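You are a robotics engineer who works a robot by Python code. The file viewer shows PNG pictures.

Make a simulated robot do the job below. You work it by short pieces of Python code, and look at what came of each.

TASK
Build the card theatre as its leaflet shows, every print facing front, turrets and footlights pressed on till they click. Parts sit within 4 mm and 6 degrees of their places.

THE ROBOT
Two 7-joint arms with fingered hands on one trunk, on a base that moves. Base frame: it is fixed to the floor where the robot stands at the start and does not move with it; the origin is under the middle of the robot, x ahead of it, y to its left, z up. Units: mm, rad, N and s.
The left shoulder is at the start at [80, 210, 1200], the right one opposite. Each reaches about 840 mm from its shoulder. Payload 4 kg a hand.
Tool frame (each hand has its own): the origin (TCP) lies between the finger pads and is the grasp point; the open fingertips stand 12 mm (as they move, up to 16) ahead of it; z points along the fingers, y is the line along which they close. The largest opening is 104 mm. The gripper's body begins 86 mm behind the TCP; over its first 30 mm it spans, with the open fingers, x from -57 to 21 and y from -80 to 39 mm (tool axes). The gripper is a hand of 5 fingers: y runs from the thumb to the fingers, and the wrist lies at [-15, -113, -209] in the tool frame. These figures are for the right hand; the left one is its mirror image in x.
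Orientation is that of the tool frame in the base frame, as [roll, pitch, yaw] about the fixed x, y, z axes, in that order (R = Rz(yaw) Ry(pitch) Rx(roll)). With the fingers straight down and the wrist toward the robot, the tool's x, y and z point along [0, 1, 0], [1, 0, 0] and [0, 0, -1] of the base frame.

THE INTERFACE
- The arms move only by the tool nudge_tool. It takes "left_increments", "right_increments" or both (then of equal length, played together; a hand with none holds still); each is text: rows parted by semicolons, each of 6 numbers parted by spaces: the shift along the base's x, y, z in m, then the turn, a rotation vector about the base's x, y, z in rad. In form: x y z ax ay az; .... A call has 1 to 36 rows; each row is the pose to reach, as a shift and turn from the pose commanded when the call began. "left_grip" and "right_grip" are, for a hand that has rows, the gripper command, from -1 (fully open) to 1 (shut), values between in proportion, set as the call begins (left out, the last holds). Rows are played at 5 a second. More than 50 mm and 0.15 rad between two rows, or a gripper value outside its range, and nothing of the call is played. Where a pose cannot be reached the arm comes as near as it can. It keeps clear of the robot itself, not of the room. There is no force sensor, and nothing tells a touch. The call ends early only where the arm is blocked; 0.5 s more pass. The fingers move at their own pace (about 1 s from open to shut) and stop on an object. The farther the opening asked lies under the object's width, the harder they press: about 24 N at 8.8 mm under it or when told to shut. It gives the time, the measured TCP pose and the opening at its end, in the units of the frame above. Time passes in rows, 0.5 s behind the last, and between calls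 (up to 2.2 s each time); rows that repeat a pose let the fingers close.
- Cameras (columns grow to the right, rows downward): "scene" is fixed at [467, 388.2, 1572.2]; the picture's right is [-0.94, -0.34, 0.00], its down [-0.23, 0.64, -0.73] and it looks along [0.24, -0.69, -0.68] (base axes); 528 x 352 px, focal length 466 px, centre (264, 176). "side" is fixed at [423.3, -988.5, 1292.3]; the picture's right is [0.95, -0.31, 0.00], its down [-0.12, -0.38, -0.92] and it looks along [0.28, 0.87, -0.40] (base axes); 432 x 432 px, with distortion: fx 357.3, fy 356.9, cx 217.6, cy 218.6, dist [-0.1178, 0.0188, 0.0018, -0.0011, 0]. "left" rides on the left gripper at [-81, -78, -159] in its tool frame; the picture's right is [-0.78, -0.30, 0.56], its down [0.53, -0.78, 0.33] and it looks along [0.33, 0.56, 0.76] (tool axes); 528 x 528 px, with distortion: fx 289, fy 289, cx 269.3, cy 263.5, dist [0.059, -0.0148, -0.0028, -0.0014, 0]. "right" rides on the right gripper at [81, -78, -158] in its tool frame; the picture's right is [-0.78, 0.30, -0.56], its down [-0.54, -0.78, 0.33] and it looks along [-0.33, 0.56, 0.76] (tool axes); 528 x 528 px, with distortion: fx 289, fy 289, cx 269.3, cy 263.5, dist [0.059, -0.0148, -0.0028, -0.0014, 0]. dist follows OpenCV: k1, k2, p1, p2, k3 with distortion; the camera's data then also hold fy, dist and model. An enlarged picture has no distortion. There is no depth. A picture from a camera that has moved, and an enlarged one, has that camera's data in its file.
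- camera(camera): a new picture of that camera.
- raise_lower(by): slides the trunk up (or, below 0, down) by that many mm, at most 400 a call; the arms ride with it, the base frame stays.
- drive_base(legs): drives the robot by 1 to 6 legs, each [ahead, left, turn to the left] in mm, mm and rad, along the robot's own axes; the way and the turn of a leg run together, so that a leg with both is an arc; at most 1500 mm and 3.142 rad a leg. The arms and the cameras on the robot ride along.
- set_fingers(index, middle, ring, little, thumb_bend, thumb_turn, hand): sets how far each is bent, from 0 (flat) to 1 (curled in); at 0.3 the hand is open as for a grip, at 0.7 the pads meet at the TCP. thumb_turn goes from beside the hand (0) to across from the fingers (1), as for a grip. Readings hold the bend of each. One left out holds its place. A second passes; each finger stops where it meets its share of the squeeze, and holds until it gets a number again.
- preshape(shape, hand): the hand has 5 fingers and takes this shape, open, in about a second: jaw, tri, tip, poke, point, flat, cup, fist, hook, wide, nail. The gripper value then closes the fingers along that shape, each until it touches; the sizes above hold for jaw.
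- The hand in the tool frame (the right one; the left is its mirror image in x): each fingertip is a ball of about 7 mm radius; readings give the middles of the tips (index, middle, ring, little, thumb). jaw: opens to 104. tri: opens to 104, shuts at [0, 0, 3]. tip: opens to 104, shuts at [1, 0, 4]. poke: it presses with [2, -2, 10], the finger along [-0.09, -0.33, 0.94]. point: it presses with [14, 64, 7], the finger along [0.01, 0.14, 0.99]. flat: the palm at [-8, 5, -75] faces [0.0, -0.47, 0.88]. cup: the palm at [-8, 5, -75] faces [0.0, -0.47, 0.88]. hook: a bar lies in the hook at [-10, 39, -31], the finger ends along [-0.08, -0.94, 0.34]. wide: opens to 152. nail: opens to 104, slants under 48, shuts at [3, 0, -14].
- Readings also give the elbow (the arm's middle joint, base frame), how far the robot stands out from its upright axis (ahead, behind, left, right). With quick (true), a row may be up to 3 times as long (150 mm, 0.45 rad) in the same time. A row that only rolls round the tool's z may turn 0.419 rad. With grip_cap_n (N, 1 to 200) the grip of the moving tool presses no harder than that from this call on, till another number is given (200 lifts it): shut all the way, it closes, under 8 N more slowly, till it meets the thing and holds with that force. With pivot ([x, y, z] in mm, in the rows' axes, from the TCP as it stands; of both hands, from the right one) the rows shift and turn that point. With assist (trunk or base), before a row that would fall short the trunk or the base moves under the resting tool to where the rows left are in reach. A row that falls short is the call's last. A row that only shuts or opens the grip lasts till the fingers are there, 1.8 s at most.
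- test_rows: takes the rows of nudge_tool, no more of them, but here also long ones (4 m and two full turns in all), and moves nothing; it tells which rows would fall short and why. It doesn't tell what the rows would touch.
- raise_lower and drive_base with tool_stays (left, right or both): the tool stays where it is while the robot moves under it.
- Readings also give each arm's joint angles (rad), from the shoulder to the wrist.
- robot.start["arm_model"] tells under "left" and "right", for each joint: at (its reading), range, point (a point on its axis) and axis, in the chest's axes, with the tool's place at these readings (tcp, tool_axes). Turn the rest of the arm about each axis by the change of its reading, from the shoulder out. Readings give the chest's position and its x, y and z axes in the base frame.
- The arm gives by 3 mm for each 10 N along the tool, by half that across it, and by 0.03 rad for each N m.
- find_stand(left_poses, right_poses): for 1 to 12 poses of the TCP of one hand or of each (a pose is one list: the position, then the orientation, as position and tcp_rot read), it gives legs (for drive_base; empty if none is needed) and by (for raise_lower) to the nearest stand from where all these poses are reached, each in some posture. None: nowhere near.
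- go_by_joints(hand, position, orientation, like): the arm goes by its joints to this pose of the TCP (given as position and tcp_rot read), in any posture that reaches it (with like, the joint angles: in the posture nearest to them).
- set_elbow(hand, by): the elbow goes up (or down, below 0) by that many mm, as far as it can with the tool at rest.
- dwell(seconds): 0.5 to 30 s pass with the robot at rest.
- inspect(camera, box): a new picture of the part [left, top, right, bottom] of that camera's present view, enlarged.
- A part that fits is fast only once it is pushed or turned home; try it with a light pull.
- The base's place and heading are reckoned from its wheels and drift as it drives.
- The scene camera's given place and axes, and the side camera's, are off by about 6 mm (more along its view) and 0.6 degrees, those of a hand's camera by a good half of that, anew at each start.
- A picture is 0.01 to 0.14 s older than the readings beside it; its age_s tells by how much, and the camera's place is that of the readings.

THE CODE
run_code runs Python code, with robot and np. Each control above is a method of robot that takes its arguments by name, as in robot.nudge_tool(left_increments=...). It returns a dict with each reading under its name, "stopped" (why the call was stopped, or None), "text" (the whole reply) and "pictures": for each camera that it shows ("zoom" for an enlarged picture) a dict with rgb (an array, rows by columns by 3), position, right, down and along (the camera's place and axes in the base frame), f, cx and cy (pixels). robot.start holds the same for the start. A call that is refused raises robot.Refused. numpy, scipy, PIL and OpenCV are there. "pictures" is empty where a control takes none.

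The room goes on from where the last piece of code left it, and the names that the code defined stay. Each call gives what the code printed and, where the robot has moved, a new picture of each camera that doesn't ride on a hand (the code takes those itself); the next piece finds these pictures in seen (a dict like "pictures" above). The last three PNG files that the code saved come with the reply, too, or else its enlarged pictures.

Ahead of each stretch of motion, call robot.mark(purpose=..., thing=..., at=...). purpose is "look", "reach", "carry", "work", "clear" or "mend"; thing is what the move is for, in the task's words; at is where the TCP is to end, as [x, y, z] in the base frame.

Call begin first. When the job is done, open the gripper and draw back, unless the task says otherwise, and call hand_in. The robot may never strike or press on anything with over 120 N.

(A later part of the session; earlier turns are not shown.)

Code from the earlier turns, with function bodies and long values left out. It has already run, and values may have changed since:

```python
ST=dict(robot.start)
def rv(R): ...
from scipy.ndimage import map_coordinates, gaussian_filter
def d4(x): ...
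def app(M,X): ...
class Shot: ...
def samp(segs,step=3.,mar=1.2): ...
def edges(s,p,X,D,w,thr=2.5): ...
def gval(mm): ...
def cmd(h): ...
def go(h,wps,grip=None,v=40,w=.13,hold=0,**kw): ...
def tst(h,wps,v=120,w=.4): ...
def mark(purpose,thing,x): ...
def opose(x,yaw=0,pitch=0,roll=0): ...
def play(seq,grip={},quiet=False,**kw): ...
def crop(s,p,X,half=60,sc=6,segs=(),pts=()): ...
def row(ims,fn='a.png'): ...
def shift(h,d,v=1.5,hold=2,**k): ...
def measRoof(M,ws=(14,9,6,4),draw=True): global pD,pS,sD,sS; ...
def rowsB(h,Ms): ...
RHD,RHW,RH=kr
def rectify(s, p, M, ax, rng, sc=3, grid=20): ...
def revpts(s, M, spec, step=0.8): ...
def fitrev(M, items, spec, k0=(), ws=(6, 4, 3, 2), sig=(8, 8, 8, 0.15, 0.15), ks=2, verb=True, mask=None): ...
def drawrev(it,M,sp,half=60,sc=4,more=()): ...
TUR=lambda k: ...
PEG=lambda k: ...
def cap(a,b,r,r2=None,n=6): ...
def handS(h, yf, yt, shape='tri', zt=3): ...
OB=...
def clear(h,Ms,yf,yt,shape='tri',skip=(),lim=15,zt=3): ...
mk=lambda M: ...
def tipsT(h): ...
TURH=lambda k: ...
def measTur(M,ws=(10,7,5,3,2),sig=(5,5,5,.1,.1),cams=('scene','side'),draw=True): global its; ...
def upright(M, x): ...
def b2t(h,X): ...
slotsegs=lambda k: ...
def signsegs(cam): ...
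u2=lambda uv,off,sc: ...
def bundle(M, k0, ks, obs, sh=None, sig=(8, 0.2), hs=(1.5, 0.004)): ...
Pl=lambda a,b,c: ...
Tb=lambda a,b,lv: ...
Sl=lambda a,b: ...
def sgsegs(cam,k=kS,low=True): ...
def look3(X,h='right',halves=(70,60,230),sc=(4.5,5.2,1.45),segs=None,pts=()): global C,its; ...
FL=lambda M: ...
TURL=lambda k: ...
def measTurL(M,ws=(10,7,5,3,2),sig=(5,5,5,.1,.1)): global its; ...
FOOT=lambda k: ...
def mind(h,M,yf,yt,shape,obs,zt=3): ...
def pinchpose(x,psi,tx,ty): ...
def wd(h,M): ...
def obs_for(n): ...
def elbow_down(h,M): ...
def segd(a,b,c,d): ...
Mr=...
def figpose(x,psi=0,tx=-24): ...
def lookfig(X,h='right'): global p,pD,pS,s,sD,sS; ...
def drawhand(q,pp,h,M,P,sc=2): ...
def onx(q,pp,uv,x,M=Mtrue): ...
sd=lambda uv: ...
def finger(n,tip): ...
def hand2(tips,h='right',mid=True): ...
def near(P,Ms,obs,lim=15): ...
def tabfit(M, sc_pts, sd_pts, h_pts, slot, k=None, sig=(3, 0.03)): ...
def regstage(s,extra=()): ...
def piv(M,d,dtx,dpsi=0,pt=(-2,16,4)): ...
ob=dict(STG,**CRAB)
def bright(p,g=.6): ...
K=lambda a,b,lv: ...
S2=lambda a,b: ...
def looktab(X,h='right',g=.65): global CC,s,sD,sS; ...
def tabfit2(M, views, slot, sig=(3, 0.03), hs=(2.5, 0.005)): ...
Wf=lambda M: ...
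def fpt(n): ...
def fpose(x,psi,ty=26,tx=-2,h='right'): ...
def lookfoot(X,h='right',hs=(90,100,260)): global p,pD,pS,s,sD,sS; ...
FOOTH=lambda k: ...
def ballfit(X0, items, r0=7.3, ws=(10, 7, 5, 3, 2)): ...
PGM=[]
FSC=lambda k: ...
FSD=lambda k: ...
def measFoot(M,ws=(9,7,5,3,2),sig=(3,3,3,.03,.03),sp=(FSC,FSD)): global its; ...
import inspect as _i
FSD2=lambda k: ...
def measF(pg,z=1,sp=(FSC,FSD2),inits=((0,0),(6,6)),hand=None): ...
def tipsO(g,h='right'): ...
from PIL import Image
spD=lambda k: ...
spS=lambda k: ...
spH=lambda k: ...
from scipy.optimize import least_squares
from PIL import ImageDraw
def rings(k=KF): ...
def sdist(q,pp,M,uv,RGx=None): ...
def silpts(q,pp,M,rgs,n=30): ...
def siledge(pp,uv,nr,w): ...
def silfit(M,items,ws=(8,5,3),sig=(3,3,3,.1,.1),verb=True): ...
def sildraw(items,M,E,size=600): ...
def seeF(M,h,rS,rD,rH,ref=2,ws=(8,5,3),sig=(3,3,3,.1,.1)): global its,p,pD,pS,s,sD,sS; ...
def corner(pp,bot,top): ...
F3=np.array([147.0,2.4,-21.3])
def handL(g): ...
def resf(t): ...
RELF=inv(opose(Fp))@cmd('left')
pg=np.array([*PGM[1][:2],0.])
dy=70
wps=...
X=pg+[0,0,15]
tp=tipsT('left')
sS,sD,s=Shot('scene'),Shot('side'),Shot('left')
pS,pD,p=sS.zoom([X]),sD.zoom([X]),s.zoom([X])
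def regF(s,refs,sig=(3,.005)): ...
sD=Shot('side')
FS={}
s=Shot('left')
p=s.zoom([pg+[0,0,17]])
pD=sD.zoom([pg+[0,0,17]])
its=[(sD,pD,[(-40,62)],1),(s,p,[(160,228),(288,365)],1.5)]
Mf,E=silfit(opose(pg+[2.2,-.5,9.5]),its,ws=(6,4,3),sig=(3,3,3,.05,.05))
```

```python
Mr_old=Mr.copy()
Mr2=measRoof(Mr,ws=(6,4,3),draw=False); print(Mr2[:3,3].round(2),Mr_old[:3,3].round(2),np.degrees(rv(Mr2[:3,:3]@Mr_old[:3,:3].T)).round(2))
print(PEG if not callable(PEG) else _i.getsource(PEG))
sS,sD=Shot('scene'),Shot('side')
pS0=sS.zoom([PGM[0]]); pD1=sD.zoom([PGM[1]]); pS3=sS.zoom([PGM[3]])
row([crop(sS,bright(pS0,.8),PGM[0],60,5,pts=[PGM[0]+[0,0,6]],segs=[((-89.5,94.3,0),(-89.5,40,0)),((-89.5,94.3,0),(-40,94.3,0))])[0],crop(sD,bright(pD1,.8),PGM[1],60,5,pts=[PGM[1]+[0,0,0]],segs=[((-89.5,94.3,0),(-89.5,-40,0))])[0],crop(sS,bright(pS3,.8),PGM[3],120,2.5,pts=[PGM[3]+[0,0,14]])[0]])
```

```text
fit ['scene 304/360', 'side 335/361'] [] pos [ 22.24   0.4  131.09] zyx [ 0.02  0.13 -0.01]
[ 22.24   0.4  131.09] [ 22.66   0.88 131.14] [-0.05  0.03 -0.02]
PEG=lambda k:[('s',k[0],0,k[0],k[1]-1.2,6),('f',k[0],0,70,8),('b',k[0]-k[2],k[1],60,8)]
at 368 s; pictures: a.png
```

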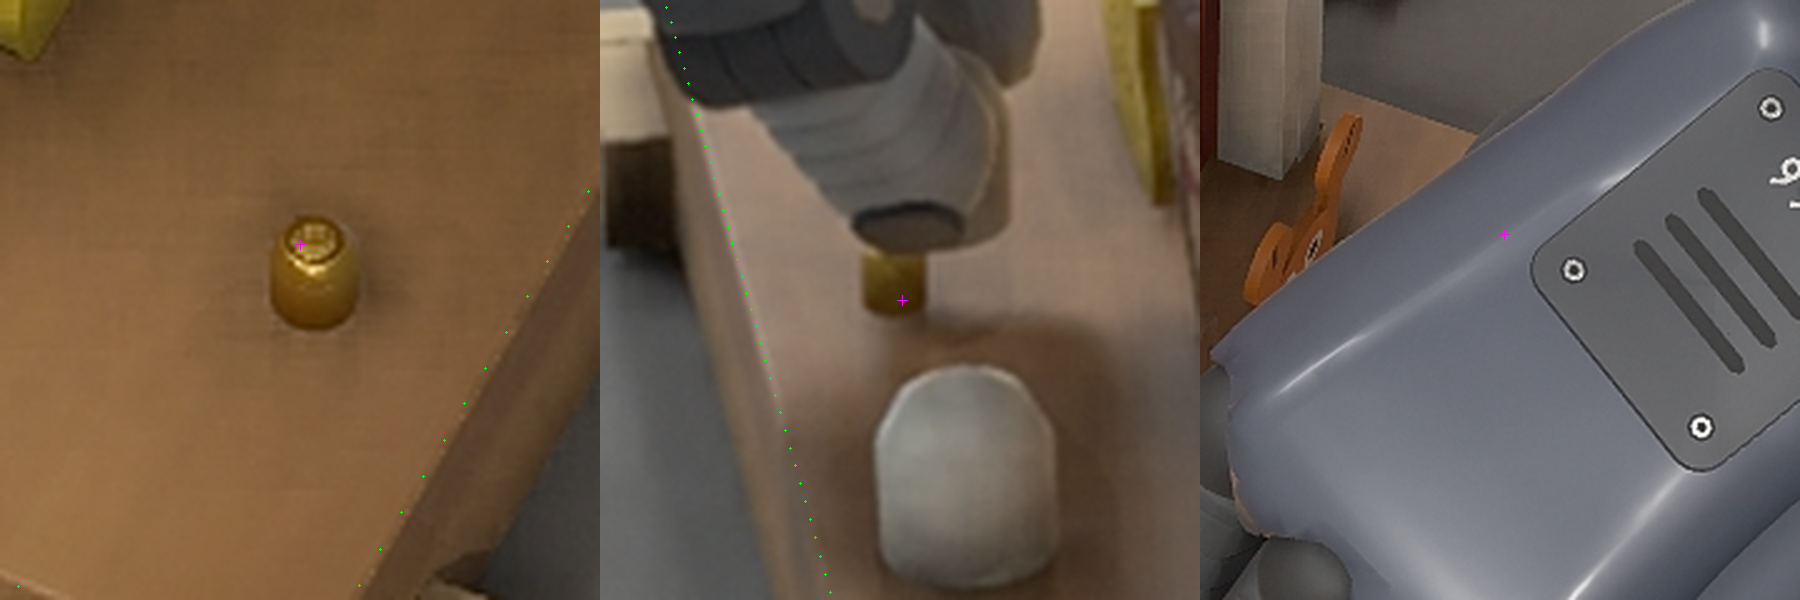

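```python
P0,_=fitrev(opose(PGM[0]+[-.75,-.45,0]),[(sS,pS0)],lambda k:PEG([2.85,6,1.0]),ws=(4,3,2),sig=(2,2,.02,.001,.001))
P1,_=fitrev(opose(PGM[1]+[-.75,-.45,0]),[(sD,pD1)],lambda k:[('s',2.85,0,2.85,4,6),('f',2.85,0,70,8)],ws=(4,3,2),sig=(2,.02,2,.001,.001))
dS=np.array([-.75,-.45,0]); pD3=sD.zoom([PGM[3]+[0,20,7]]); ims=[]
for n in (2,3):
    R=np.r_[PGM[n][:2],0]+dS; uv,_=silpts(sD,pD3,opose(R),[(0,356)])
    im,q=crop(sD,bright(pD3,.7),R+[0,0,5],45,8,segs=[(np.array((-89.5,20,0))+dS,np.array((-89.5,-94.3,0))+dS),(np.array((-89.5,-94.3,0))+dS,np.array((-40,-94.3,0))+dS)]); dr=ImageDraw.Draw(im)
    for u,v in (uv+[q['cx']-pD3['cx'],q['cy']-pD3['cy']])*8: dr.ellipse([u-1,v-1,u+1,v+1],fill=(255,0,0))
    ims.append(im)
row(ims)
```

```text
rev ['scene 19/26'] pos [-76.92  65.26   0.  ] axis deg [-0.  0.] k [] sd [0.08 0.11 0.02]
rev ['side 20/20'] pos [-76.92  21.25   0.31] axis deg [-0. -0.] k [] sd [0.09 0.02 0.15]
at 368 s; pictures: a.png
```

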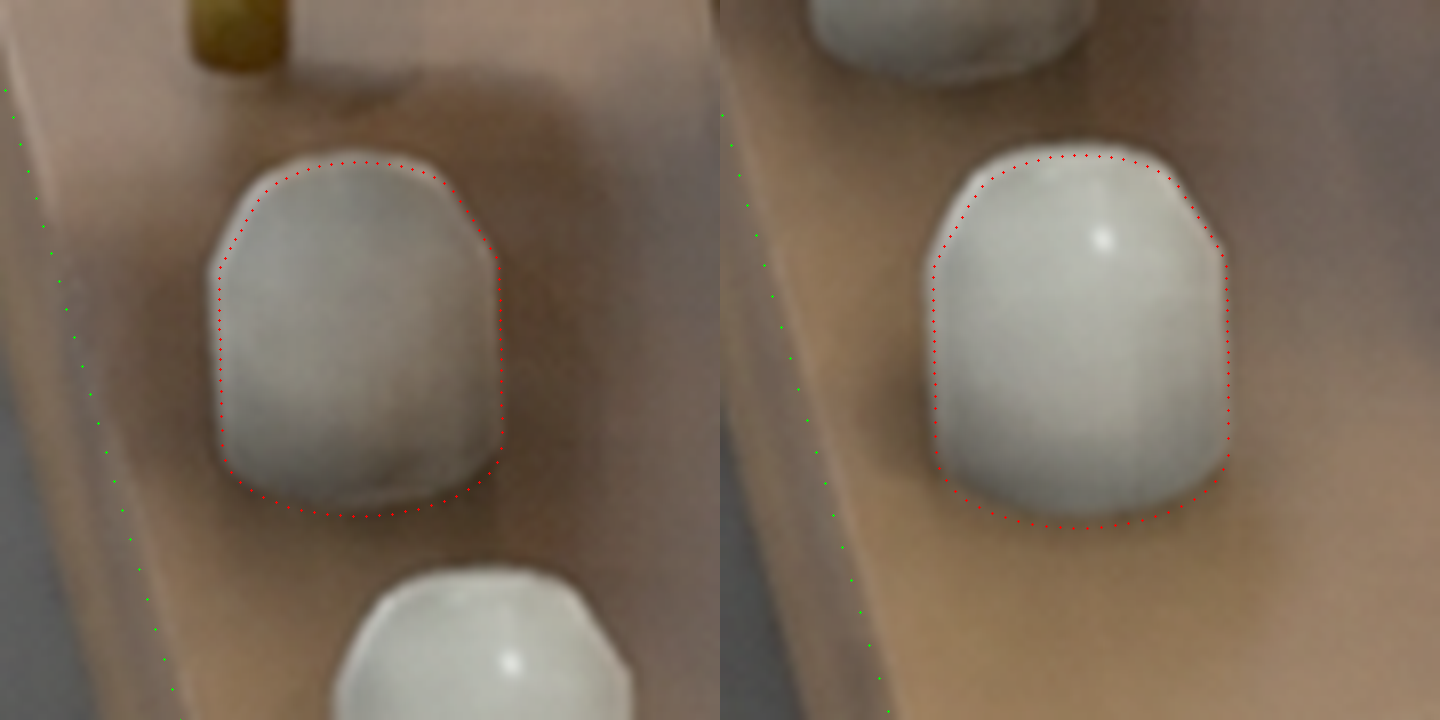

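```python
PGN=[np.r_[P[:2]+[-.8,-.45],0] for P in PGM]; Mr=Mr2.copy()
FSEAT={2:np.array([-77.1,-22.3,.5]),3:np.array([-77.1,-66.1,.55])}
def regF(s,refs,pegs=(),roof=True,sig=(3,.004),verb=True):
    M0=s.M.copy(); ps=[s.zoom([R+[0,0,7]]) for R in refs]; Es=[]; ts=[]
    for R,pp in zip(refs,ps):
        MH,E=silfit(opose(R),[(s,pp,[(0,356)],1.5)],ws=(25,12,5,3),sig=(5,5,4,.001,.001),verb=False); Es.append(E[0])
    segs=[(app(Mr,a),app(Mr,b)) for a,b in [((-RHD,RHW-3,0),(-RHD,-20,0)),((-RHD+3,RHW,0),(-RHD+35,RHW,0))]]
    x=np.zeros(6); dat=None
    for it,w in enumerate((0,6,4,2.5)):
        if w and roof:
            X,D,I=samp(segs); ok,m,n=edges(s,s.full if 'g' in s.full else dict(s.full,g=gaussian_filter(s.full['rgb'].astype(float),(.8,.8,0))),X,D,w); dat=(X[ok],m[ok],n[ok])
        def f(x):
            s.M=M0@d4(x); o=[sdist(s,pp,opose(R),e)/3. for R,pp,e in zip(refs,ps,Es)]
            if dat is not None: o.append(((s.pr(s.full,dat[0])-dat[1])*dat[2]).sum(1)/1.)
            return np.concatenate(o+[x[:3]/sig[0],x[3:]/sig[1]])
        r=least_squares(f,x,loss='soft_l1',x_scale=[1,1,1,.01,.01,.01]); x=r.x; f(x)
    if verb: print('cam',(s.M[:3,3]-M0[:3,3]).round(2),np.degrees(x[3:]).round(2),'rms',np.sqrt(np.mean(r.fun[:-6]**2)).round(2),'roof pts',0 if dat is None else len(dat[0]))
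pg=PGN[1].copy()
s=Shot('left'); p=s.zoom([pg+[0,0,17]])
regF(s,[FSEAT[2],FSEAT[3]])
p0=s.zoom([PGN[0]]); crop(s,p0,PGN[0],100,4,pts=[PGN[0]+[0,0,6]])[0].save('b.png')
its=[(sD,pD,[(-35,62)],1),(s,p,[(160,228),(288,365)],1.5)]
Mf,E=silfit(opose(pg+[2.6,-.5,9.8]),its,ws=(5,3,2.5),sig=(3,3,3,.04,.04)); sildraw(its,Mf,E); print(Mf[:3,3]-pg)
```

```text
cam [ 0.6  -3.02 -0.5 ] [-0.05 -0.46  0.2 ] rms 0.32 roof pts 45
sil pos [-74.42  20.27   9.76] tilt [1.8 0.5] sd [0.1  0.24 0.24] [1.6 0.7] rms [0.62, 0.89] [25, 38]
[ 2.513 -0.975  9.759]
at 368 s; pictures: b.png, a.png
```

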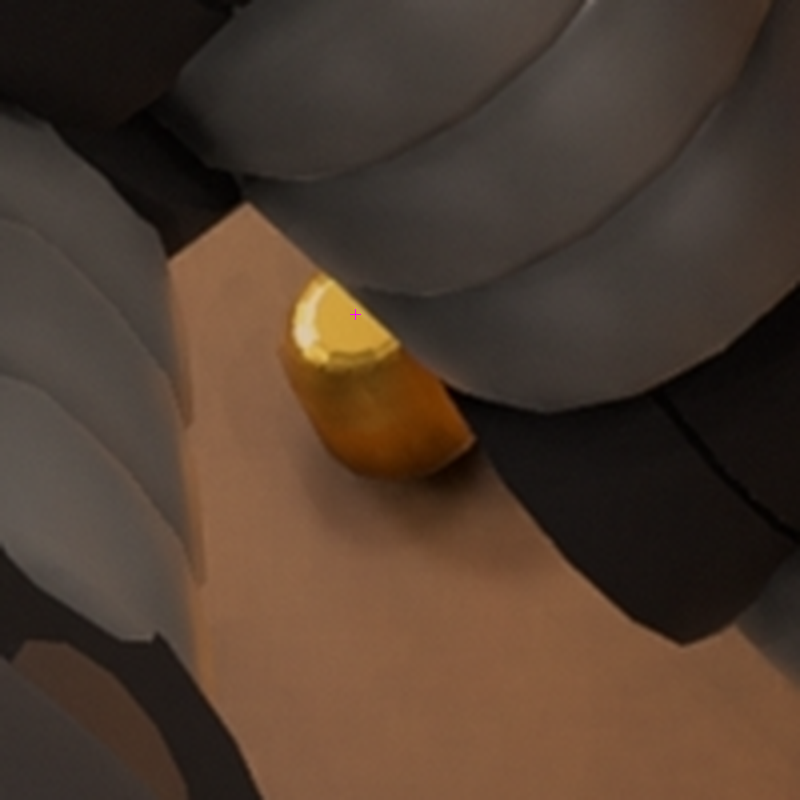

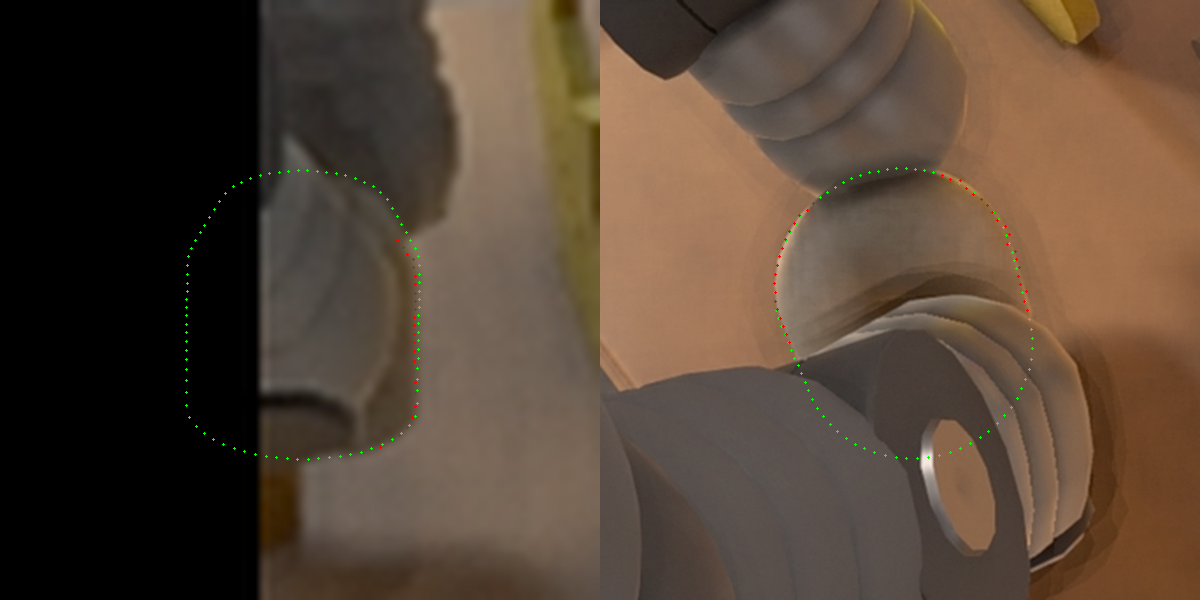

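```python
mark('work','third footlight (press onto its peg)',cmd('left')[:3,3]+[-2.5,1,-10])
C_hover=cmd('left').copy()
shift('left',[-2.5,1.0,-2.2],v=2,hold=1); print(ST['left_fingertips'])
def seeL(M,refs,rD=[(-35,62)],rH=[(160,228),(288,365)],rS=[],ws=(6,4,2.5),sig=(3,3,3,.04,.04)):
    global sS,sD,s,pS,pD,p,its
    X=app(M,(0,0,7)); sD=Shot('side'); pD=sD.zoom([X]); s=Shot('left'); p=s.zoom([X]); regF(s,refs)
    its=[(sD,pD,rD,1),(s,p,rH,1.5)]
    if rS: sS=Shot('scene'); pS=sS.zoom([X]); its.append((sS,pS,rS,1))
    its=[i for i in its if i[2]]
    M,E=silfit(M,its,ws,sig); sildraw(its,M,E); print('rel peg',(M[:3,3]-pg).round(2)); return M
Mf=seeL(opose(pg+[0,0,7.6]),[FSEAT[2],FSEAT[3]])
```

```text
left t 369.0 at [-77.1  23.7  24.6] [ 70.   -2.1 -26. ] read-cmd [ 1.9  1.7 -0.7] [ 0.08 -0.05  0.03] gap 7.3 q [ 0.68 -0.45 -1.36  1.49 -1.26 -1.37  2.26]
[[-1.1, 9.9, 3.8], [8.0, -2.1, -58.2], [24.9, -4.4, -64.4], [36.9, -6.1, -69.8], [-0.3, -12.8, 2.1]]
cam [ 0.35 -2.63 -0.36] [-0.01 -0.45  0.16] rms 0.26 roof pts 45
sil pos [-77.16  21.06   7.46] tilt [-1.4  2.3] sd [0.09 0.25 0.21] [2.  0.6] rms [0.67, 0.78] [25, 38]
rel peg [-0.23 -0.19  7.46]
at 369 s; pictures: scene, side, a.png
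```

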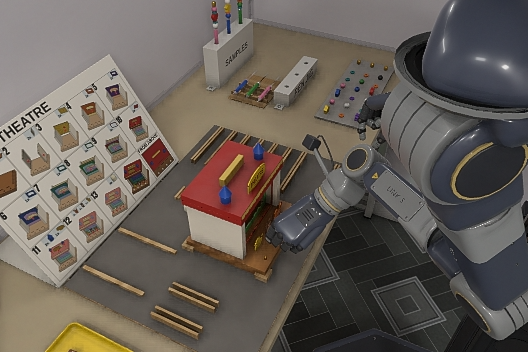

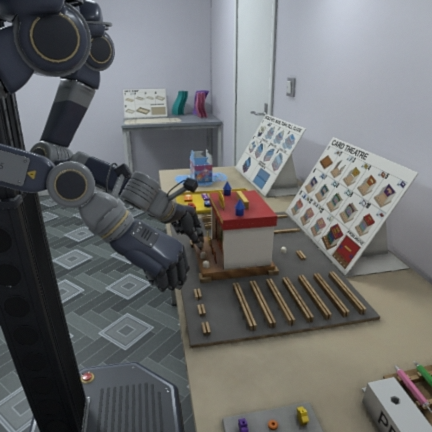

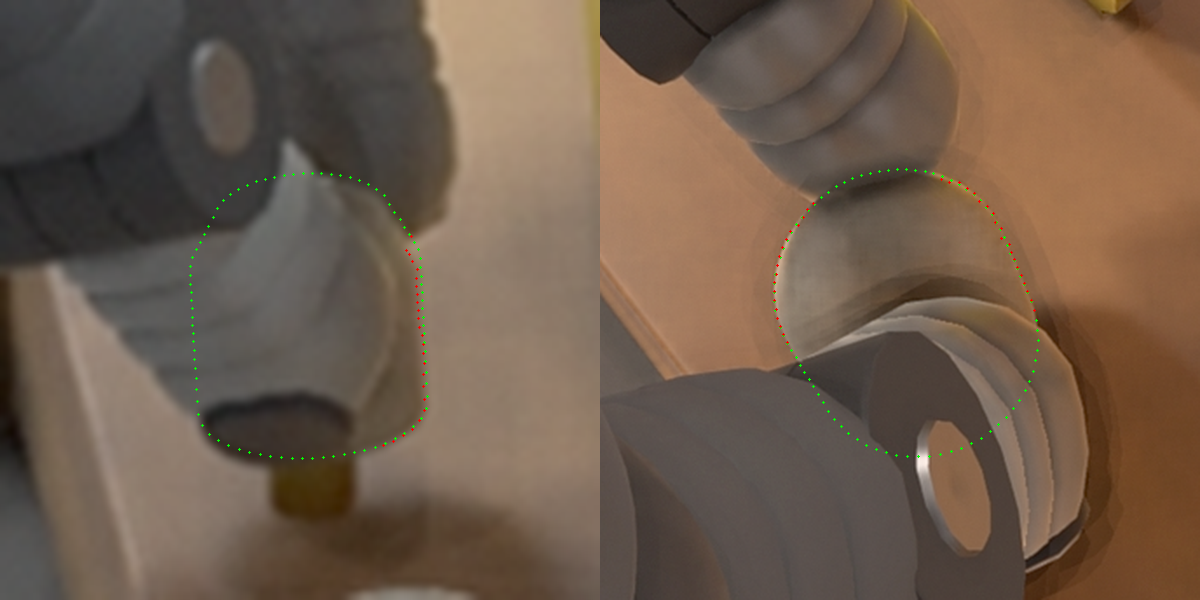

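```python
shift('left',[0.1,0.1,-4.8],v=2.5,hold=0,quiet=True)
shift('left',[-0.5,-0.5,-5],v=2,hold=1,grip=1,grip_cap_n=18); print(ST['left_fingertips'])
Mf=seeL(opose(pg+[0,0,1]),[FSEAT[2],FSEAT[3]],sig=(1,1,3,.08,.08))
```

```text
left t 371.3 at [-78.   23.8  18.6] [ 70.2  -2.3 -26.3] read-cmd [1.4 2.1 3.1] [ 0.22 -0.41  0.15] gap 5.5 q [ 0.69 -0.44 -1.37  1.46 -1.27 -1.36  2.29]
[[-1.7, 8.0, 3.9], [8.3, -2.9, -58.3], [24.9, -4.4, -64.4], [36.9, -6.1, -69.8], [-1.2, -11.2, 2.9]]
cam [ 0.71 -1.65 -0.44] [-0.07 -0.58  0.18] rms 0.3 roof pts 45
sil pos [-77.53  20.05   3.08] tilt [-0.9 -0.7] sd [0.21 0.41 0.37] [2.6 1.4] rms [1.09, 0.95] [23, 33]
rel peg [-0.6  -1.2   3.08]
at 371 s; pictures: scene, side, a.png
```

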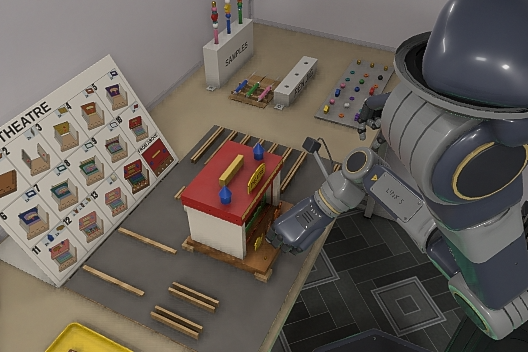

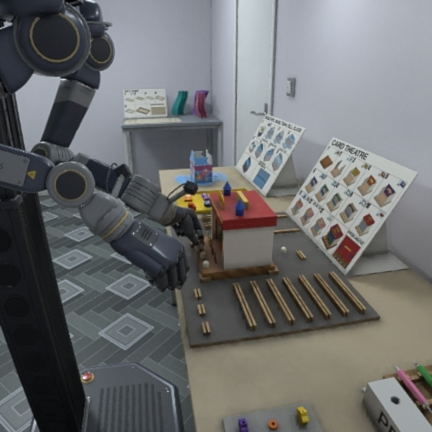

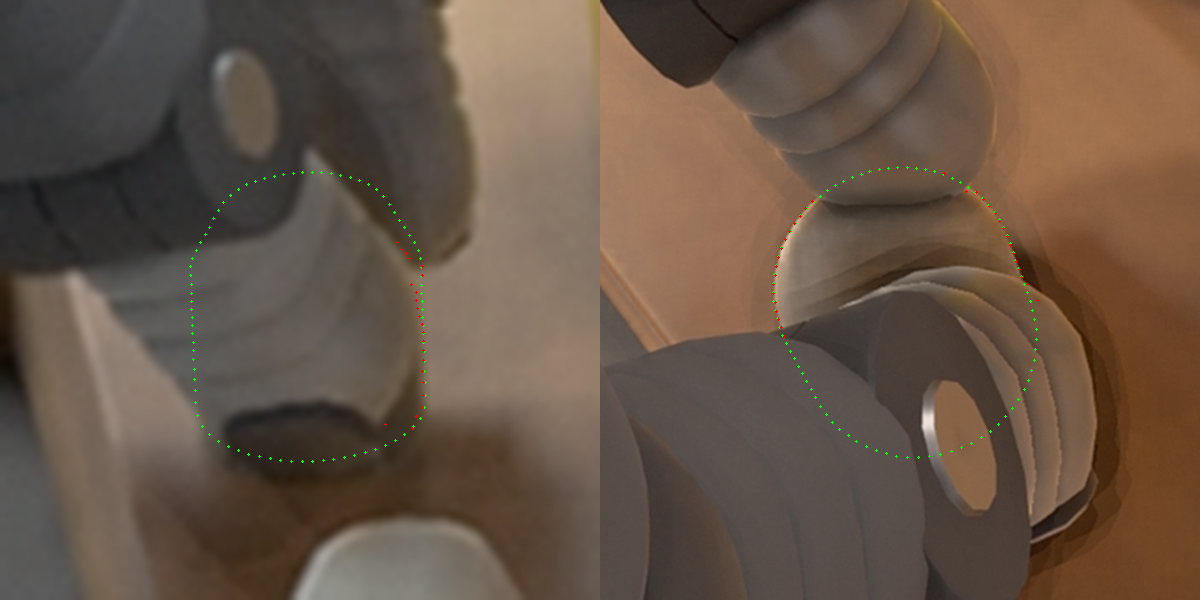

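```python
shift('left',[-0.3,-0.3,-3.2],v=1.5,hold=2); print(ST['left_fingertips'])
Mf=seeL(opose(pg+[-.2,0,0.4]),[FSEAT[2],FSEAT[3]],rD=[(10,50)],rH=[(170,222),(305,345)],ws=(4,3),sig=(.3,.2,3,.03,.03))
```

```text
left t 372.5 at [-76.3  23.6  17.5] [ 70.3  -2.4 -26.7] read-cmd [3.4 2.3 5.2] [ 0.12 -0.8   0.29] gap 5.8 q [ 0.69 -0.44 -1.37  1.46 -1.27 -1.36  2.3 ]
[[-1.7, 8.0, 3.9], [8.3, -2.9, -58.3], [24.9, -4.4, -64.4], [36.9, -6.1, -69.8], [-1.2, -11.2, 2.9]]
cam [ 0.46 -3.08 -1.42] [-0.1  -0.37  0.26] rms 0.28 roof pts 45
sil pos [-77.54  21.01   1.88] tilt [ 0.9 -3.5] sd [0.1  0.28 0.33] [2.1 0.8] rms [0.22, 0.25] [11, 25]
rel peg [-0.6  -0.24  1.88]
at 373 s; pictures: scene, side, a.png
```

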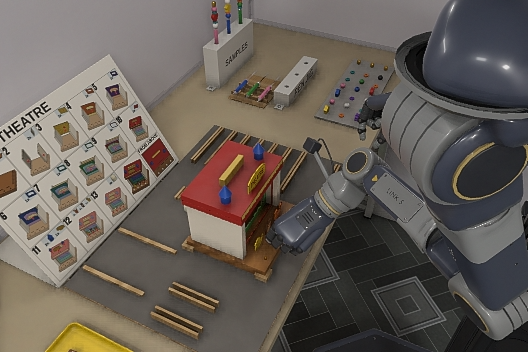

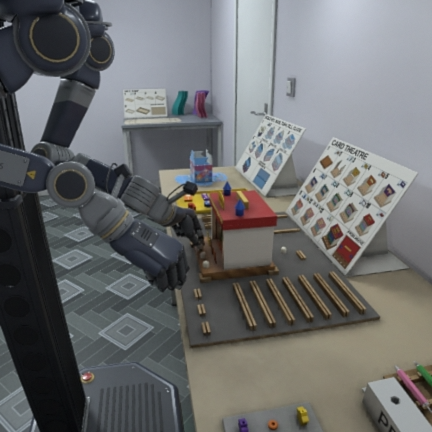

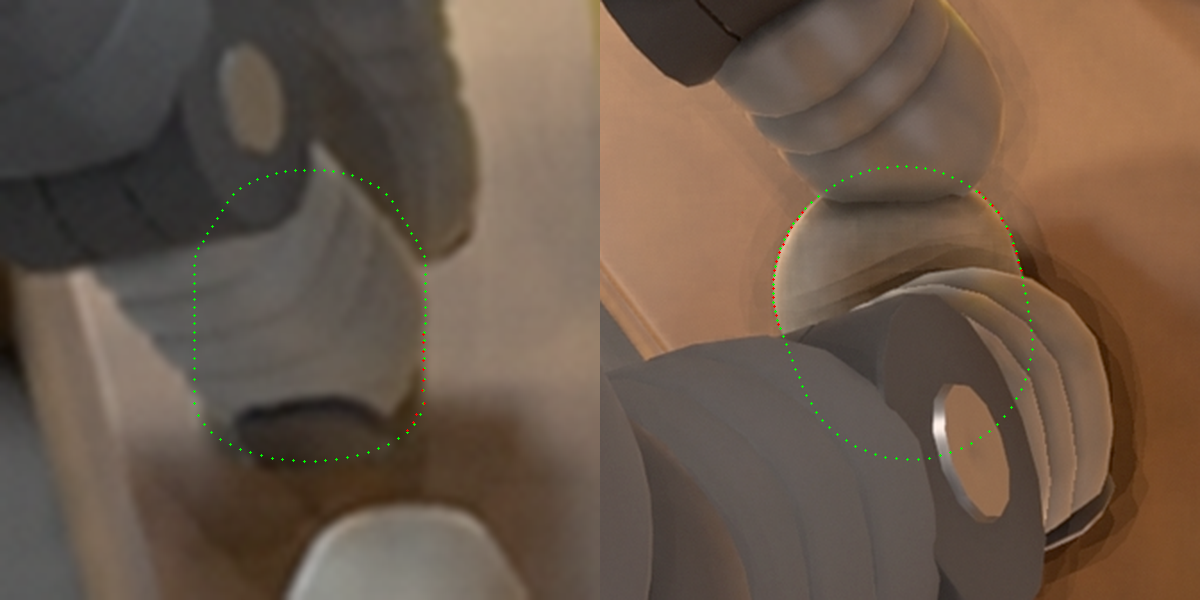

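```python
mark('work','third footlight (light pull to check the click)',cmd('left')[:3,3]+[0.5,0.5,7])
c=cmd('left'); a=c.copy(); a[:3,3]+=[0.3,0.3,3.6]
play({'left':[a]*4},{'left':gval(21)})
print(ST['left_fingertips']); tp=tipsT('left'); print(tp[[0,4]].round(1))
Mf=seeL(opose(pg+[-.2,0,0.8]),[FSEAT[2],FSEAT[3]],rD=[(-60,30)],rH=[(130,400)],ws=(8,5,3),sig=(1,1,3,.05,.05))
```

```text
left t 373.8 at [-79.4  23.9  14. ] [ 70.2  -2.1 -26.1] read-cmd [-0.   2.3 -1.8] [ 0.11 -0.12  0.22] gap 23.0 q [ 0.7  -0.44 -1.37  1.45 -1.26 -1.36  2.29]
[[0.3, 18.7, 4.2], [9.2, -3.2, -50.2], [25.3, -6.6, -59.2], [36.5, -8.6, -65.9], [-0.2, -19.0, 2.4]]
[[-71.6  41.   10.9]
 [-84.6   5.8  11.3]]
cam [ 1.   -2.15 -1.35] [-0.11 -0.53  0.23] rms 0.26 roof pts 45
sil pos [-77.26  21.28   0.33] tilt [ 0.6 -0.6] sd [0.05 0.12 0.31] [0.8 0.4] rms [0.77, 0.39] [23, 68]
rel peg [-0.33  0.03  0.33]
at 375 s; pictures: scene, side, a.png
```

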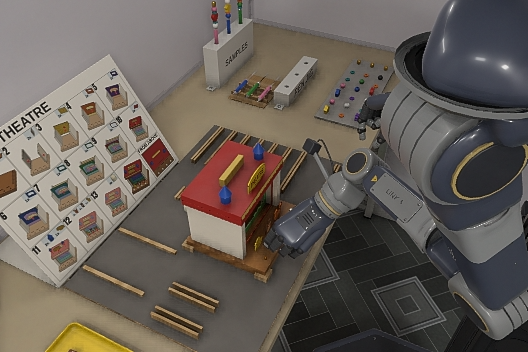

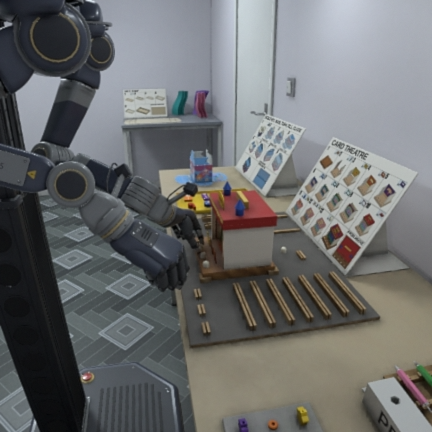

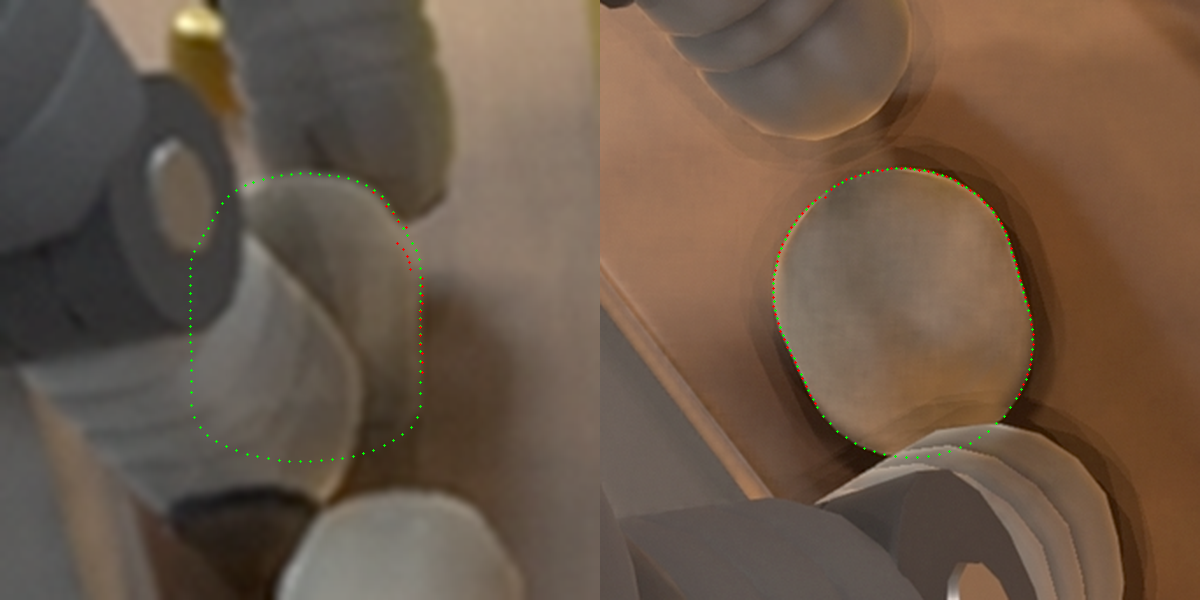

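```python
FSEAT[1]=np.array([-77.2,21.3,.45])
c=cmd('left'); a=c.copy(); a[:3,3]+=[0.4,0,0]
play({'left':[a]},{'left':1},grip_cap_n=12); print(ST['left_fingertips'])
sD=Shot('side'); pD=sD.zoom([pg+[0,0,7]]); im0=crop(sD,bright(pD,.75),pg+[0,0,7],50,6)[0]
shift('left',[0,0,4.2],v=2.1,hold=1); print(ST['left_fingertips'])
Mf=seeL(opose(pg+[-.3,0,0.8]),[FSEAT[2],FSEAT[3]],rD=[(-10,50)],rH=[(160,222),(300,365)],ws=(8,5,3),sig=(.3,.2,3,.03,.03))
row([im0,crop(sD,bright(pD,.75),pg+[0,0,7],50,6)[0]],'b.png')
```

```text
left t 378.5 at [-79.7  24.2  13.9] [ 70.4  -2.2 -26.1] read-cmd [-0.7  2.5 -1.9] [ 0.18 -0.21  0.39] gap 10.3 q [ 0.69 -0.44 -1.37  1.45 -1.26 -1.36  2.29]
[[-1.5, 12.1, 3.6], [9.3, -3.0, -51.4], [25.2, -6.7, -60.1], [36.5, -7.3, -66.1], [-0.7, -13.3, 2.8]]
left t 380.0 at [-77.9  22.9  18.9] [ 70.3  -2.1 -26.1] read-cmd [ 1.1  1.3 -1.2] [ 0.11 -0.12  0.34] gap 9.7 q [ 0.69 -0.45 -1.37  1.47 -1.26 -1.37  2.28]
[[-1.2, 10.4, 4.1], [8.2, -2.1, -59.2], [25.0, -4.8, -64.2], [37.1, -5.6, -71.6], [-0.4, -11.1, 2.8]]
cam [-0.27 -2.58 -1.82] [-0.02 -0.39  0.21] rms 0.27 roof pts 45
sil pos [-77.36  20.84   1.58] tilt [0.9 0.1] sd [0.13 0.27 0.4 ] [1.3 0.7] rms [0.6, 0.19] [16, 33]
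rel peg [-0.43 -0.41  1.58]
at 380 s; pictures: scene, side, a.png, b.png
```

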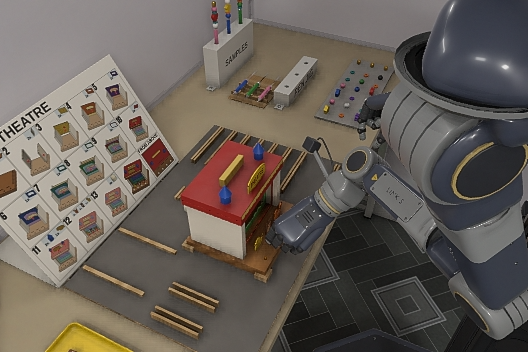

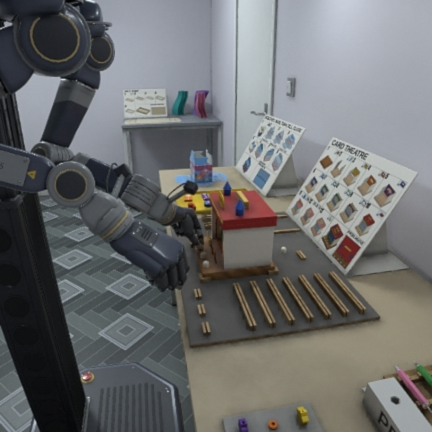

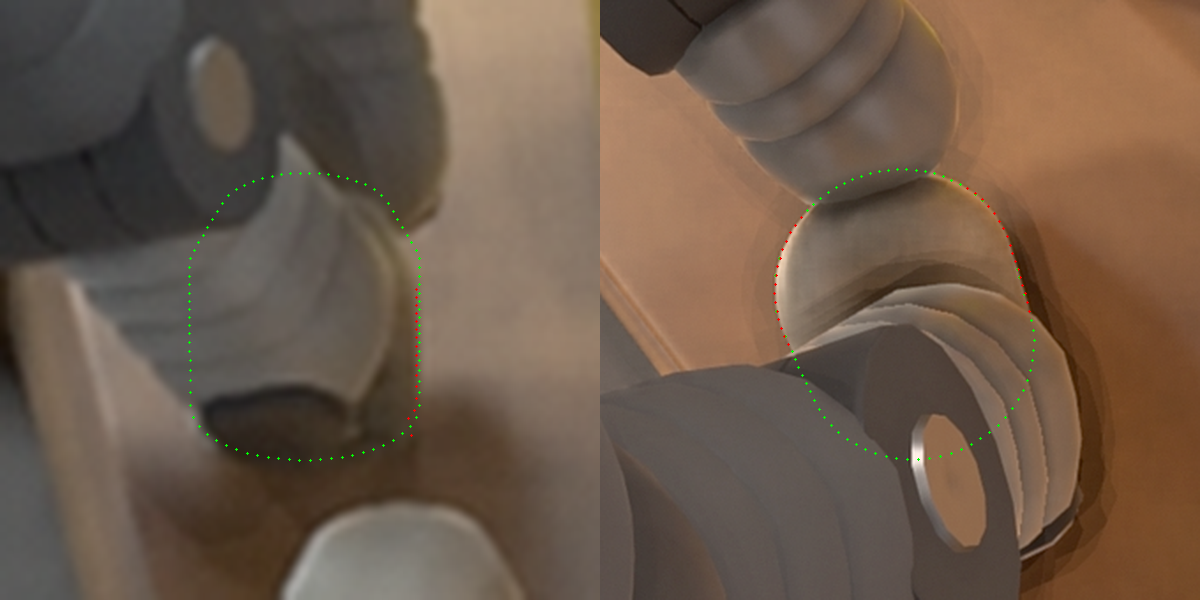

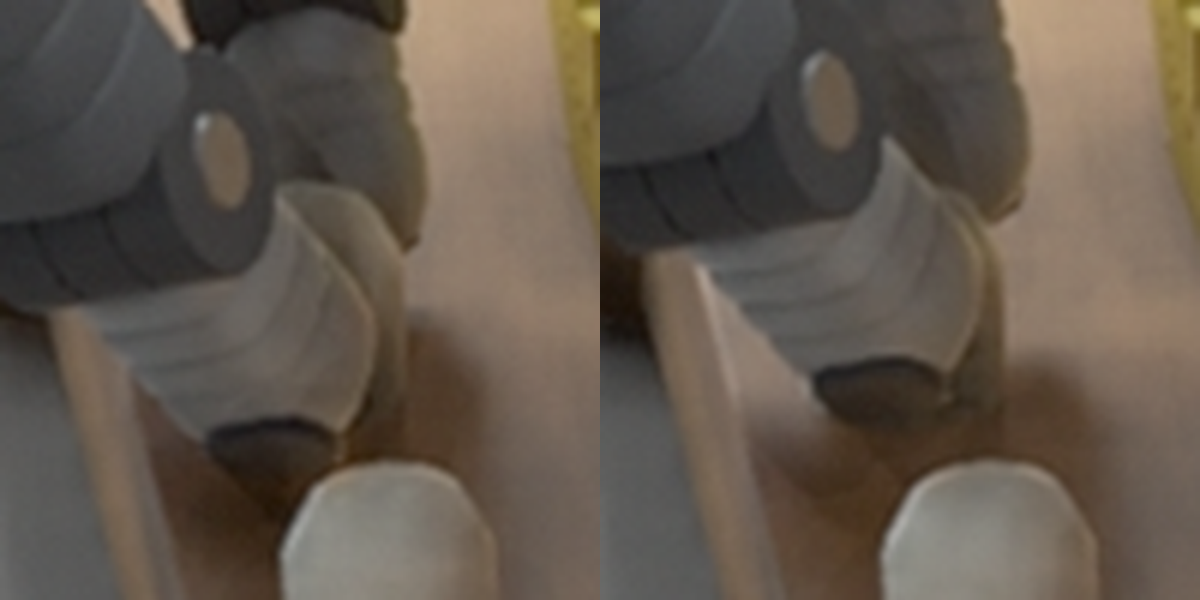

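```python
ob['peg1']=(np.array([-84.7,13.8,0.]),np.array([-69.7,28.8,14.5])); ob['handle']=OB['handle']; ob['house']=((-37,-86,0),(82,86,110))
ob2={k:v for k,v in ob.items() if k not in('F3','mat')}
def leafd(P,Ms): return round(min((((248-app(M,S[:,:3])[:,0])*np.cos(.42)+(app(M,S[:,:3])[:,2]+20)*np.sin(.42))-S[:,3]).min() for S in P.values() for M in Ms),1)
c0=cmd('left'); w1=c0.copy(); w1[:3,3]+=[-5,0,17]
for psi in (-30,-40,-50,-60,-70):
    dn=fpose(F3+[0,0,10.2],psi,h='left')
    print(psi,near(handL(27),[dn],ob2,25),'leaflet',leafd(handL(27),[dn]),'wrist',app(dn,(15,-113,-209)).round(0))
    wps=[(w1,9),fpose([-97,60,45],58,h='left'),fpose([-85,125,45],28,h='left'),fpose([0,155,45],2,h='left'),fpose([105,150,40],psi*.45,h='left'),fpose([147,80,30],psi*.9,h='left'),fpose(F3+[0,8,42],psi,h='left'),fpose(F3+[0,0,10.2],psi,h='left')]
    tst('left',wps)
```

```text
-30 {('fingers', 'signst'): (3.3, 0), ('palm', 'roof'): (23.0, 0), ('wrist', 'roof'): (4.0, 0), ('wrist', 'wallL'): (13.5, 0), ('wrist', 'house'): (13.8, 0), ('camera', 'roof'): (8.3, 0), ('camera', 'handle'): (18.9, 0)} leaflet 57.1 wrist [ 97. 155. 169.]
9 left hand would fall short: row 7, 8, 9 (row 7: joint 1 at its end (1 is at the shoulder); short by 39.0 mm and 0.122 rad; another posture of the arm reaches the last pose; with assist the robot looks for a place from which the rows are in reach)
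-40 {('fingers', 'signst'): (4.8, 0), ('wrist', 'roof'): (22.8, 0), ('camera', 'roof'): (16.5, 0)} leaflet 48.8 wrist [125. 161. 169.]
9 left hand would fall short: row 7, 8, 9 (row 7: joint 1 at its end (1 is at the shoulder); short by 49.0 mm and 0.175 rad; another posture of the arm reaches the last pose; with assist the robot looks for a place from which the rows are in reach)
-50 {('fingers', 'signst'): (7.0, 0), ('curled', 'signst'): (20.3, 0), ('camera', 'roof'): (17.9, 0)} leaflet 42.3 wrist [152. 163. 169.]
9 left hand would fall short: row 7, 8, 9 (row 7: joint 1 at its end (1 is at the shoulder); short by 56.0 mm and 0.262 rad; another posture of the arm reaches the last pose; with assist the robot looks for a place from which the rows are in reach)
-60 {('fingers', 'signst'): (9.6, 0), ('curled', 'signst'): (15.4, 0), ('camera', 'roof'): (20.5, 0)} leaflet 37.9 wrist [180. 159. 169.]
10 left hand would fall short: row 7, 8, 9, 10 (row 7: joint 1 at its end (1 is at the shoulder); short by 16.0 mm and 0.07 rad; the last pose is in reach with the trunk moved by -150.0 mm; with assist the robot looks for a place from which the rows are in reach)
-70 {('fingers', 'signst'): (13.0, 0), ('curled', 'signst'): (12.3, 0)} leaflet 34.7 wrist [207. 151. 169.]
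10 left hand would fall short: row 7, 8, 9, 10 (row 7: joint 1 at its end (1 is at the shoulder); short by 29.0 mm and 0.157 rad; the last pose is in reach with the trunk moved by -200.0 mm; with assist the robot looks for a place from which the rows are in reach)
at 380 s; pictures: scene, side
```

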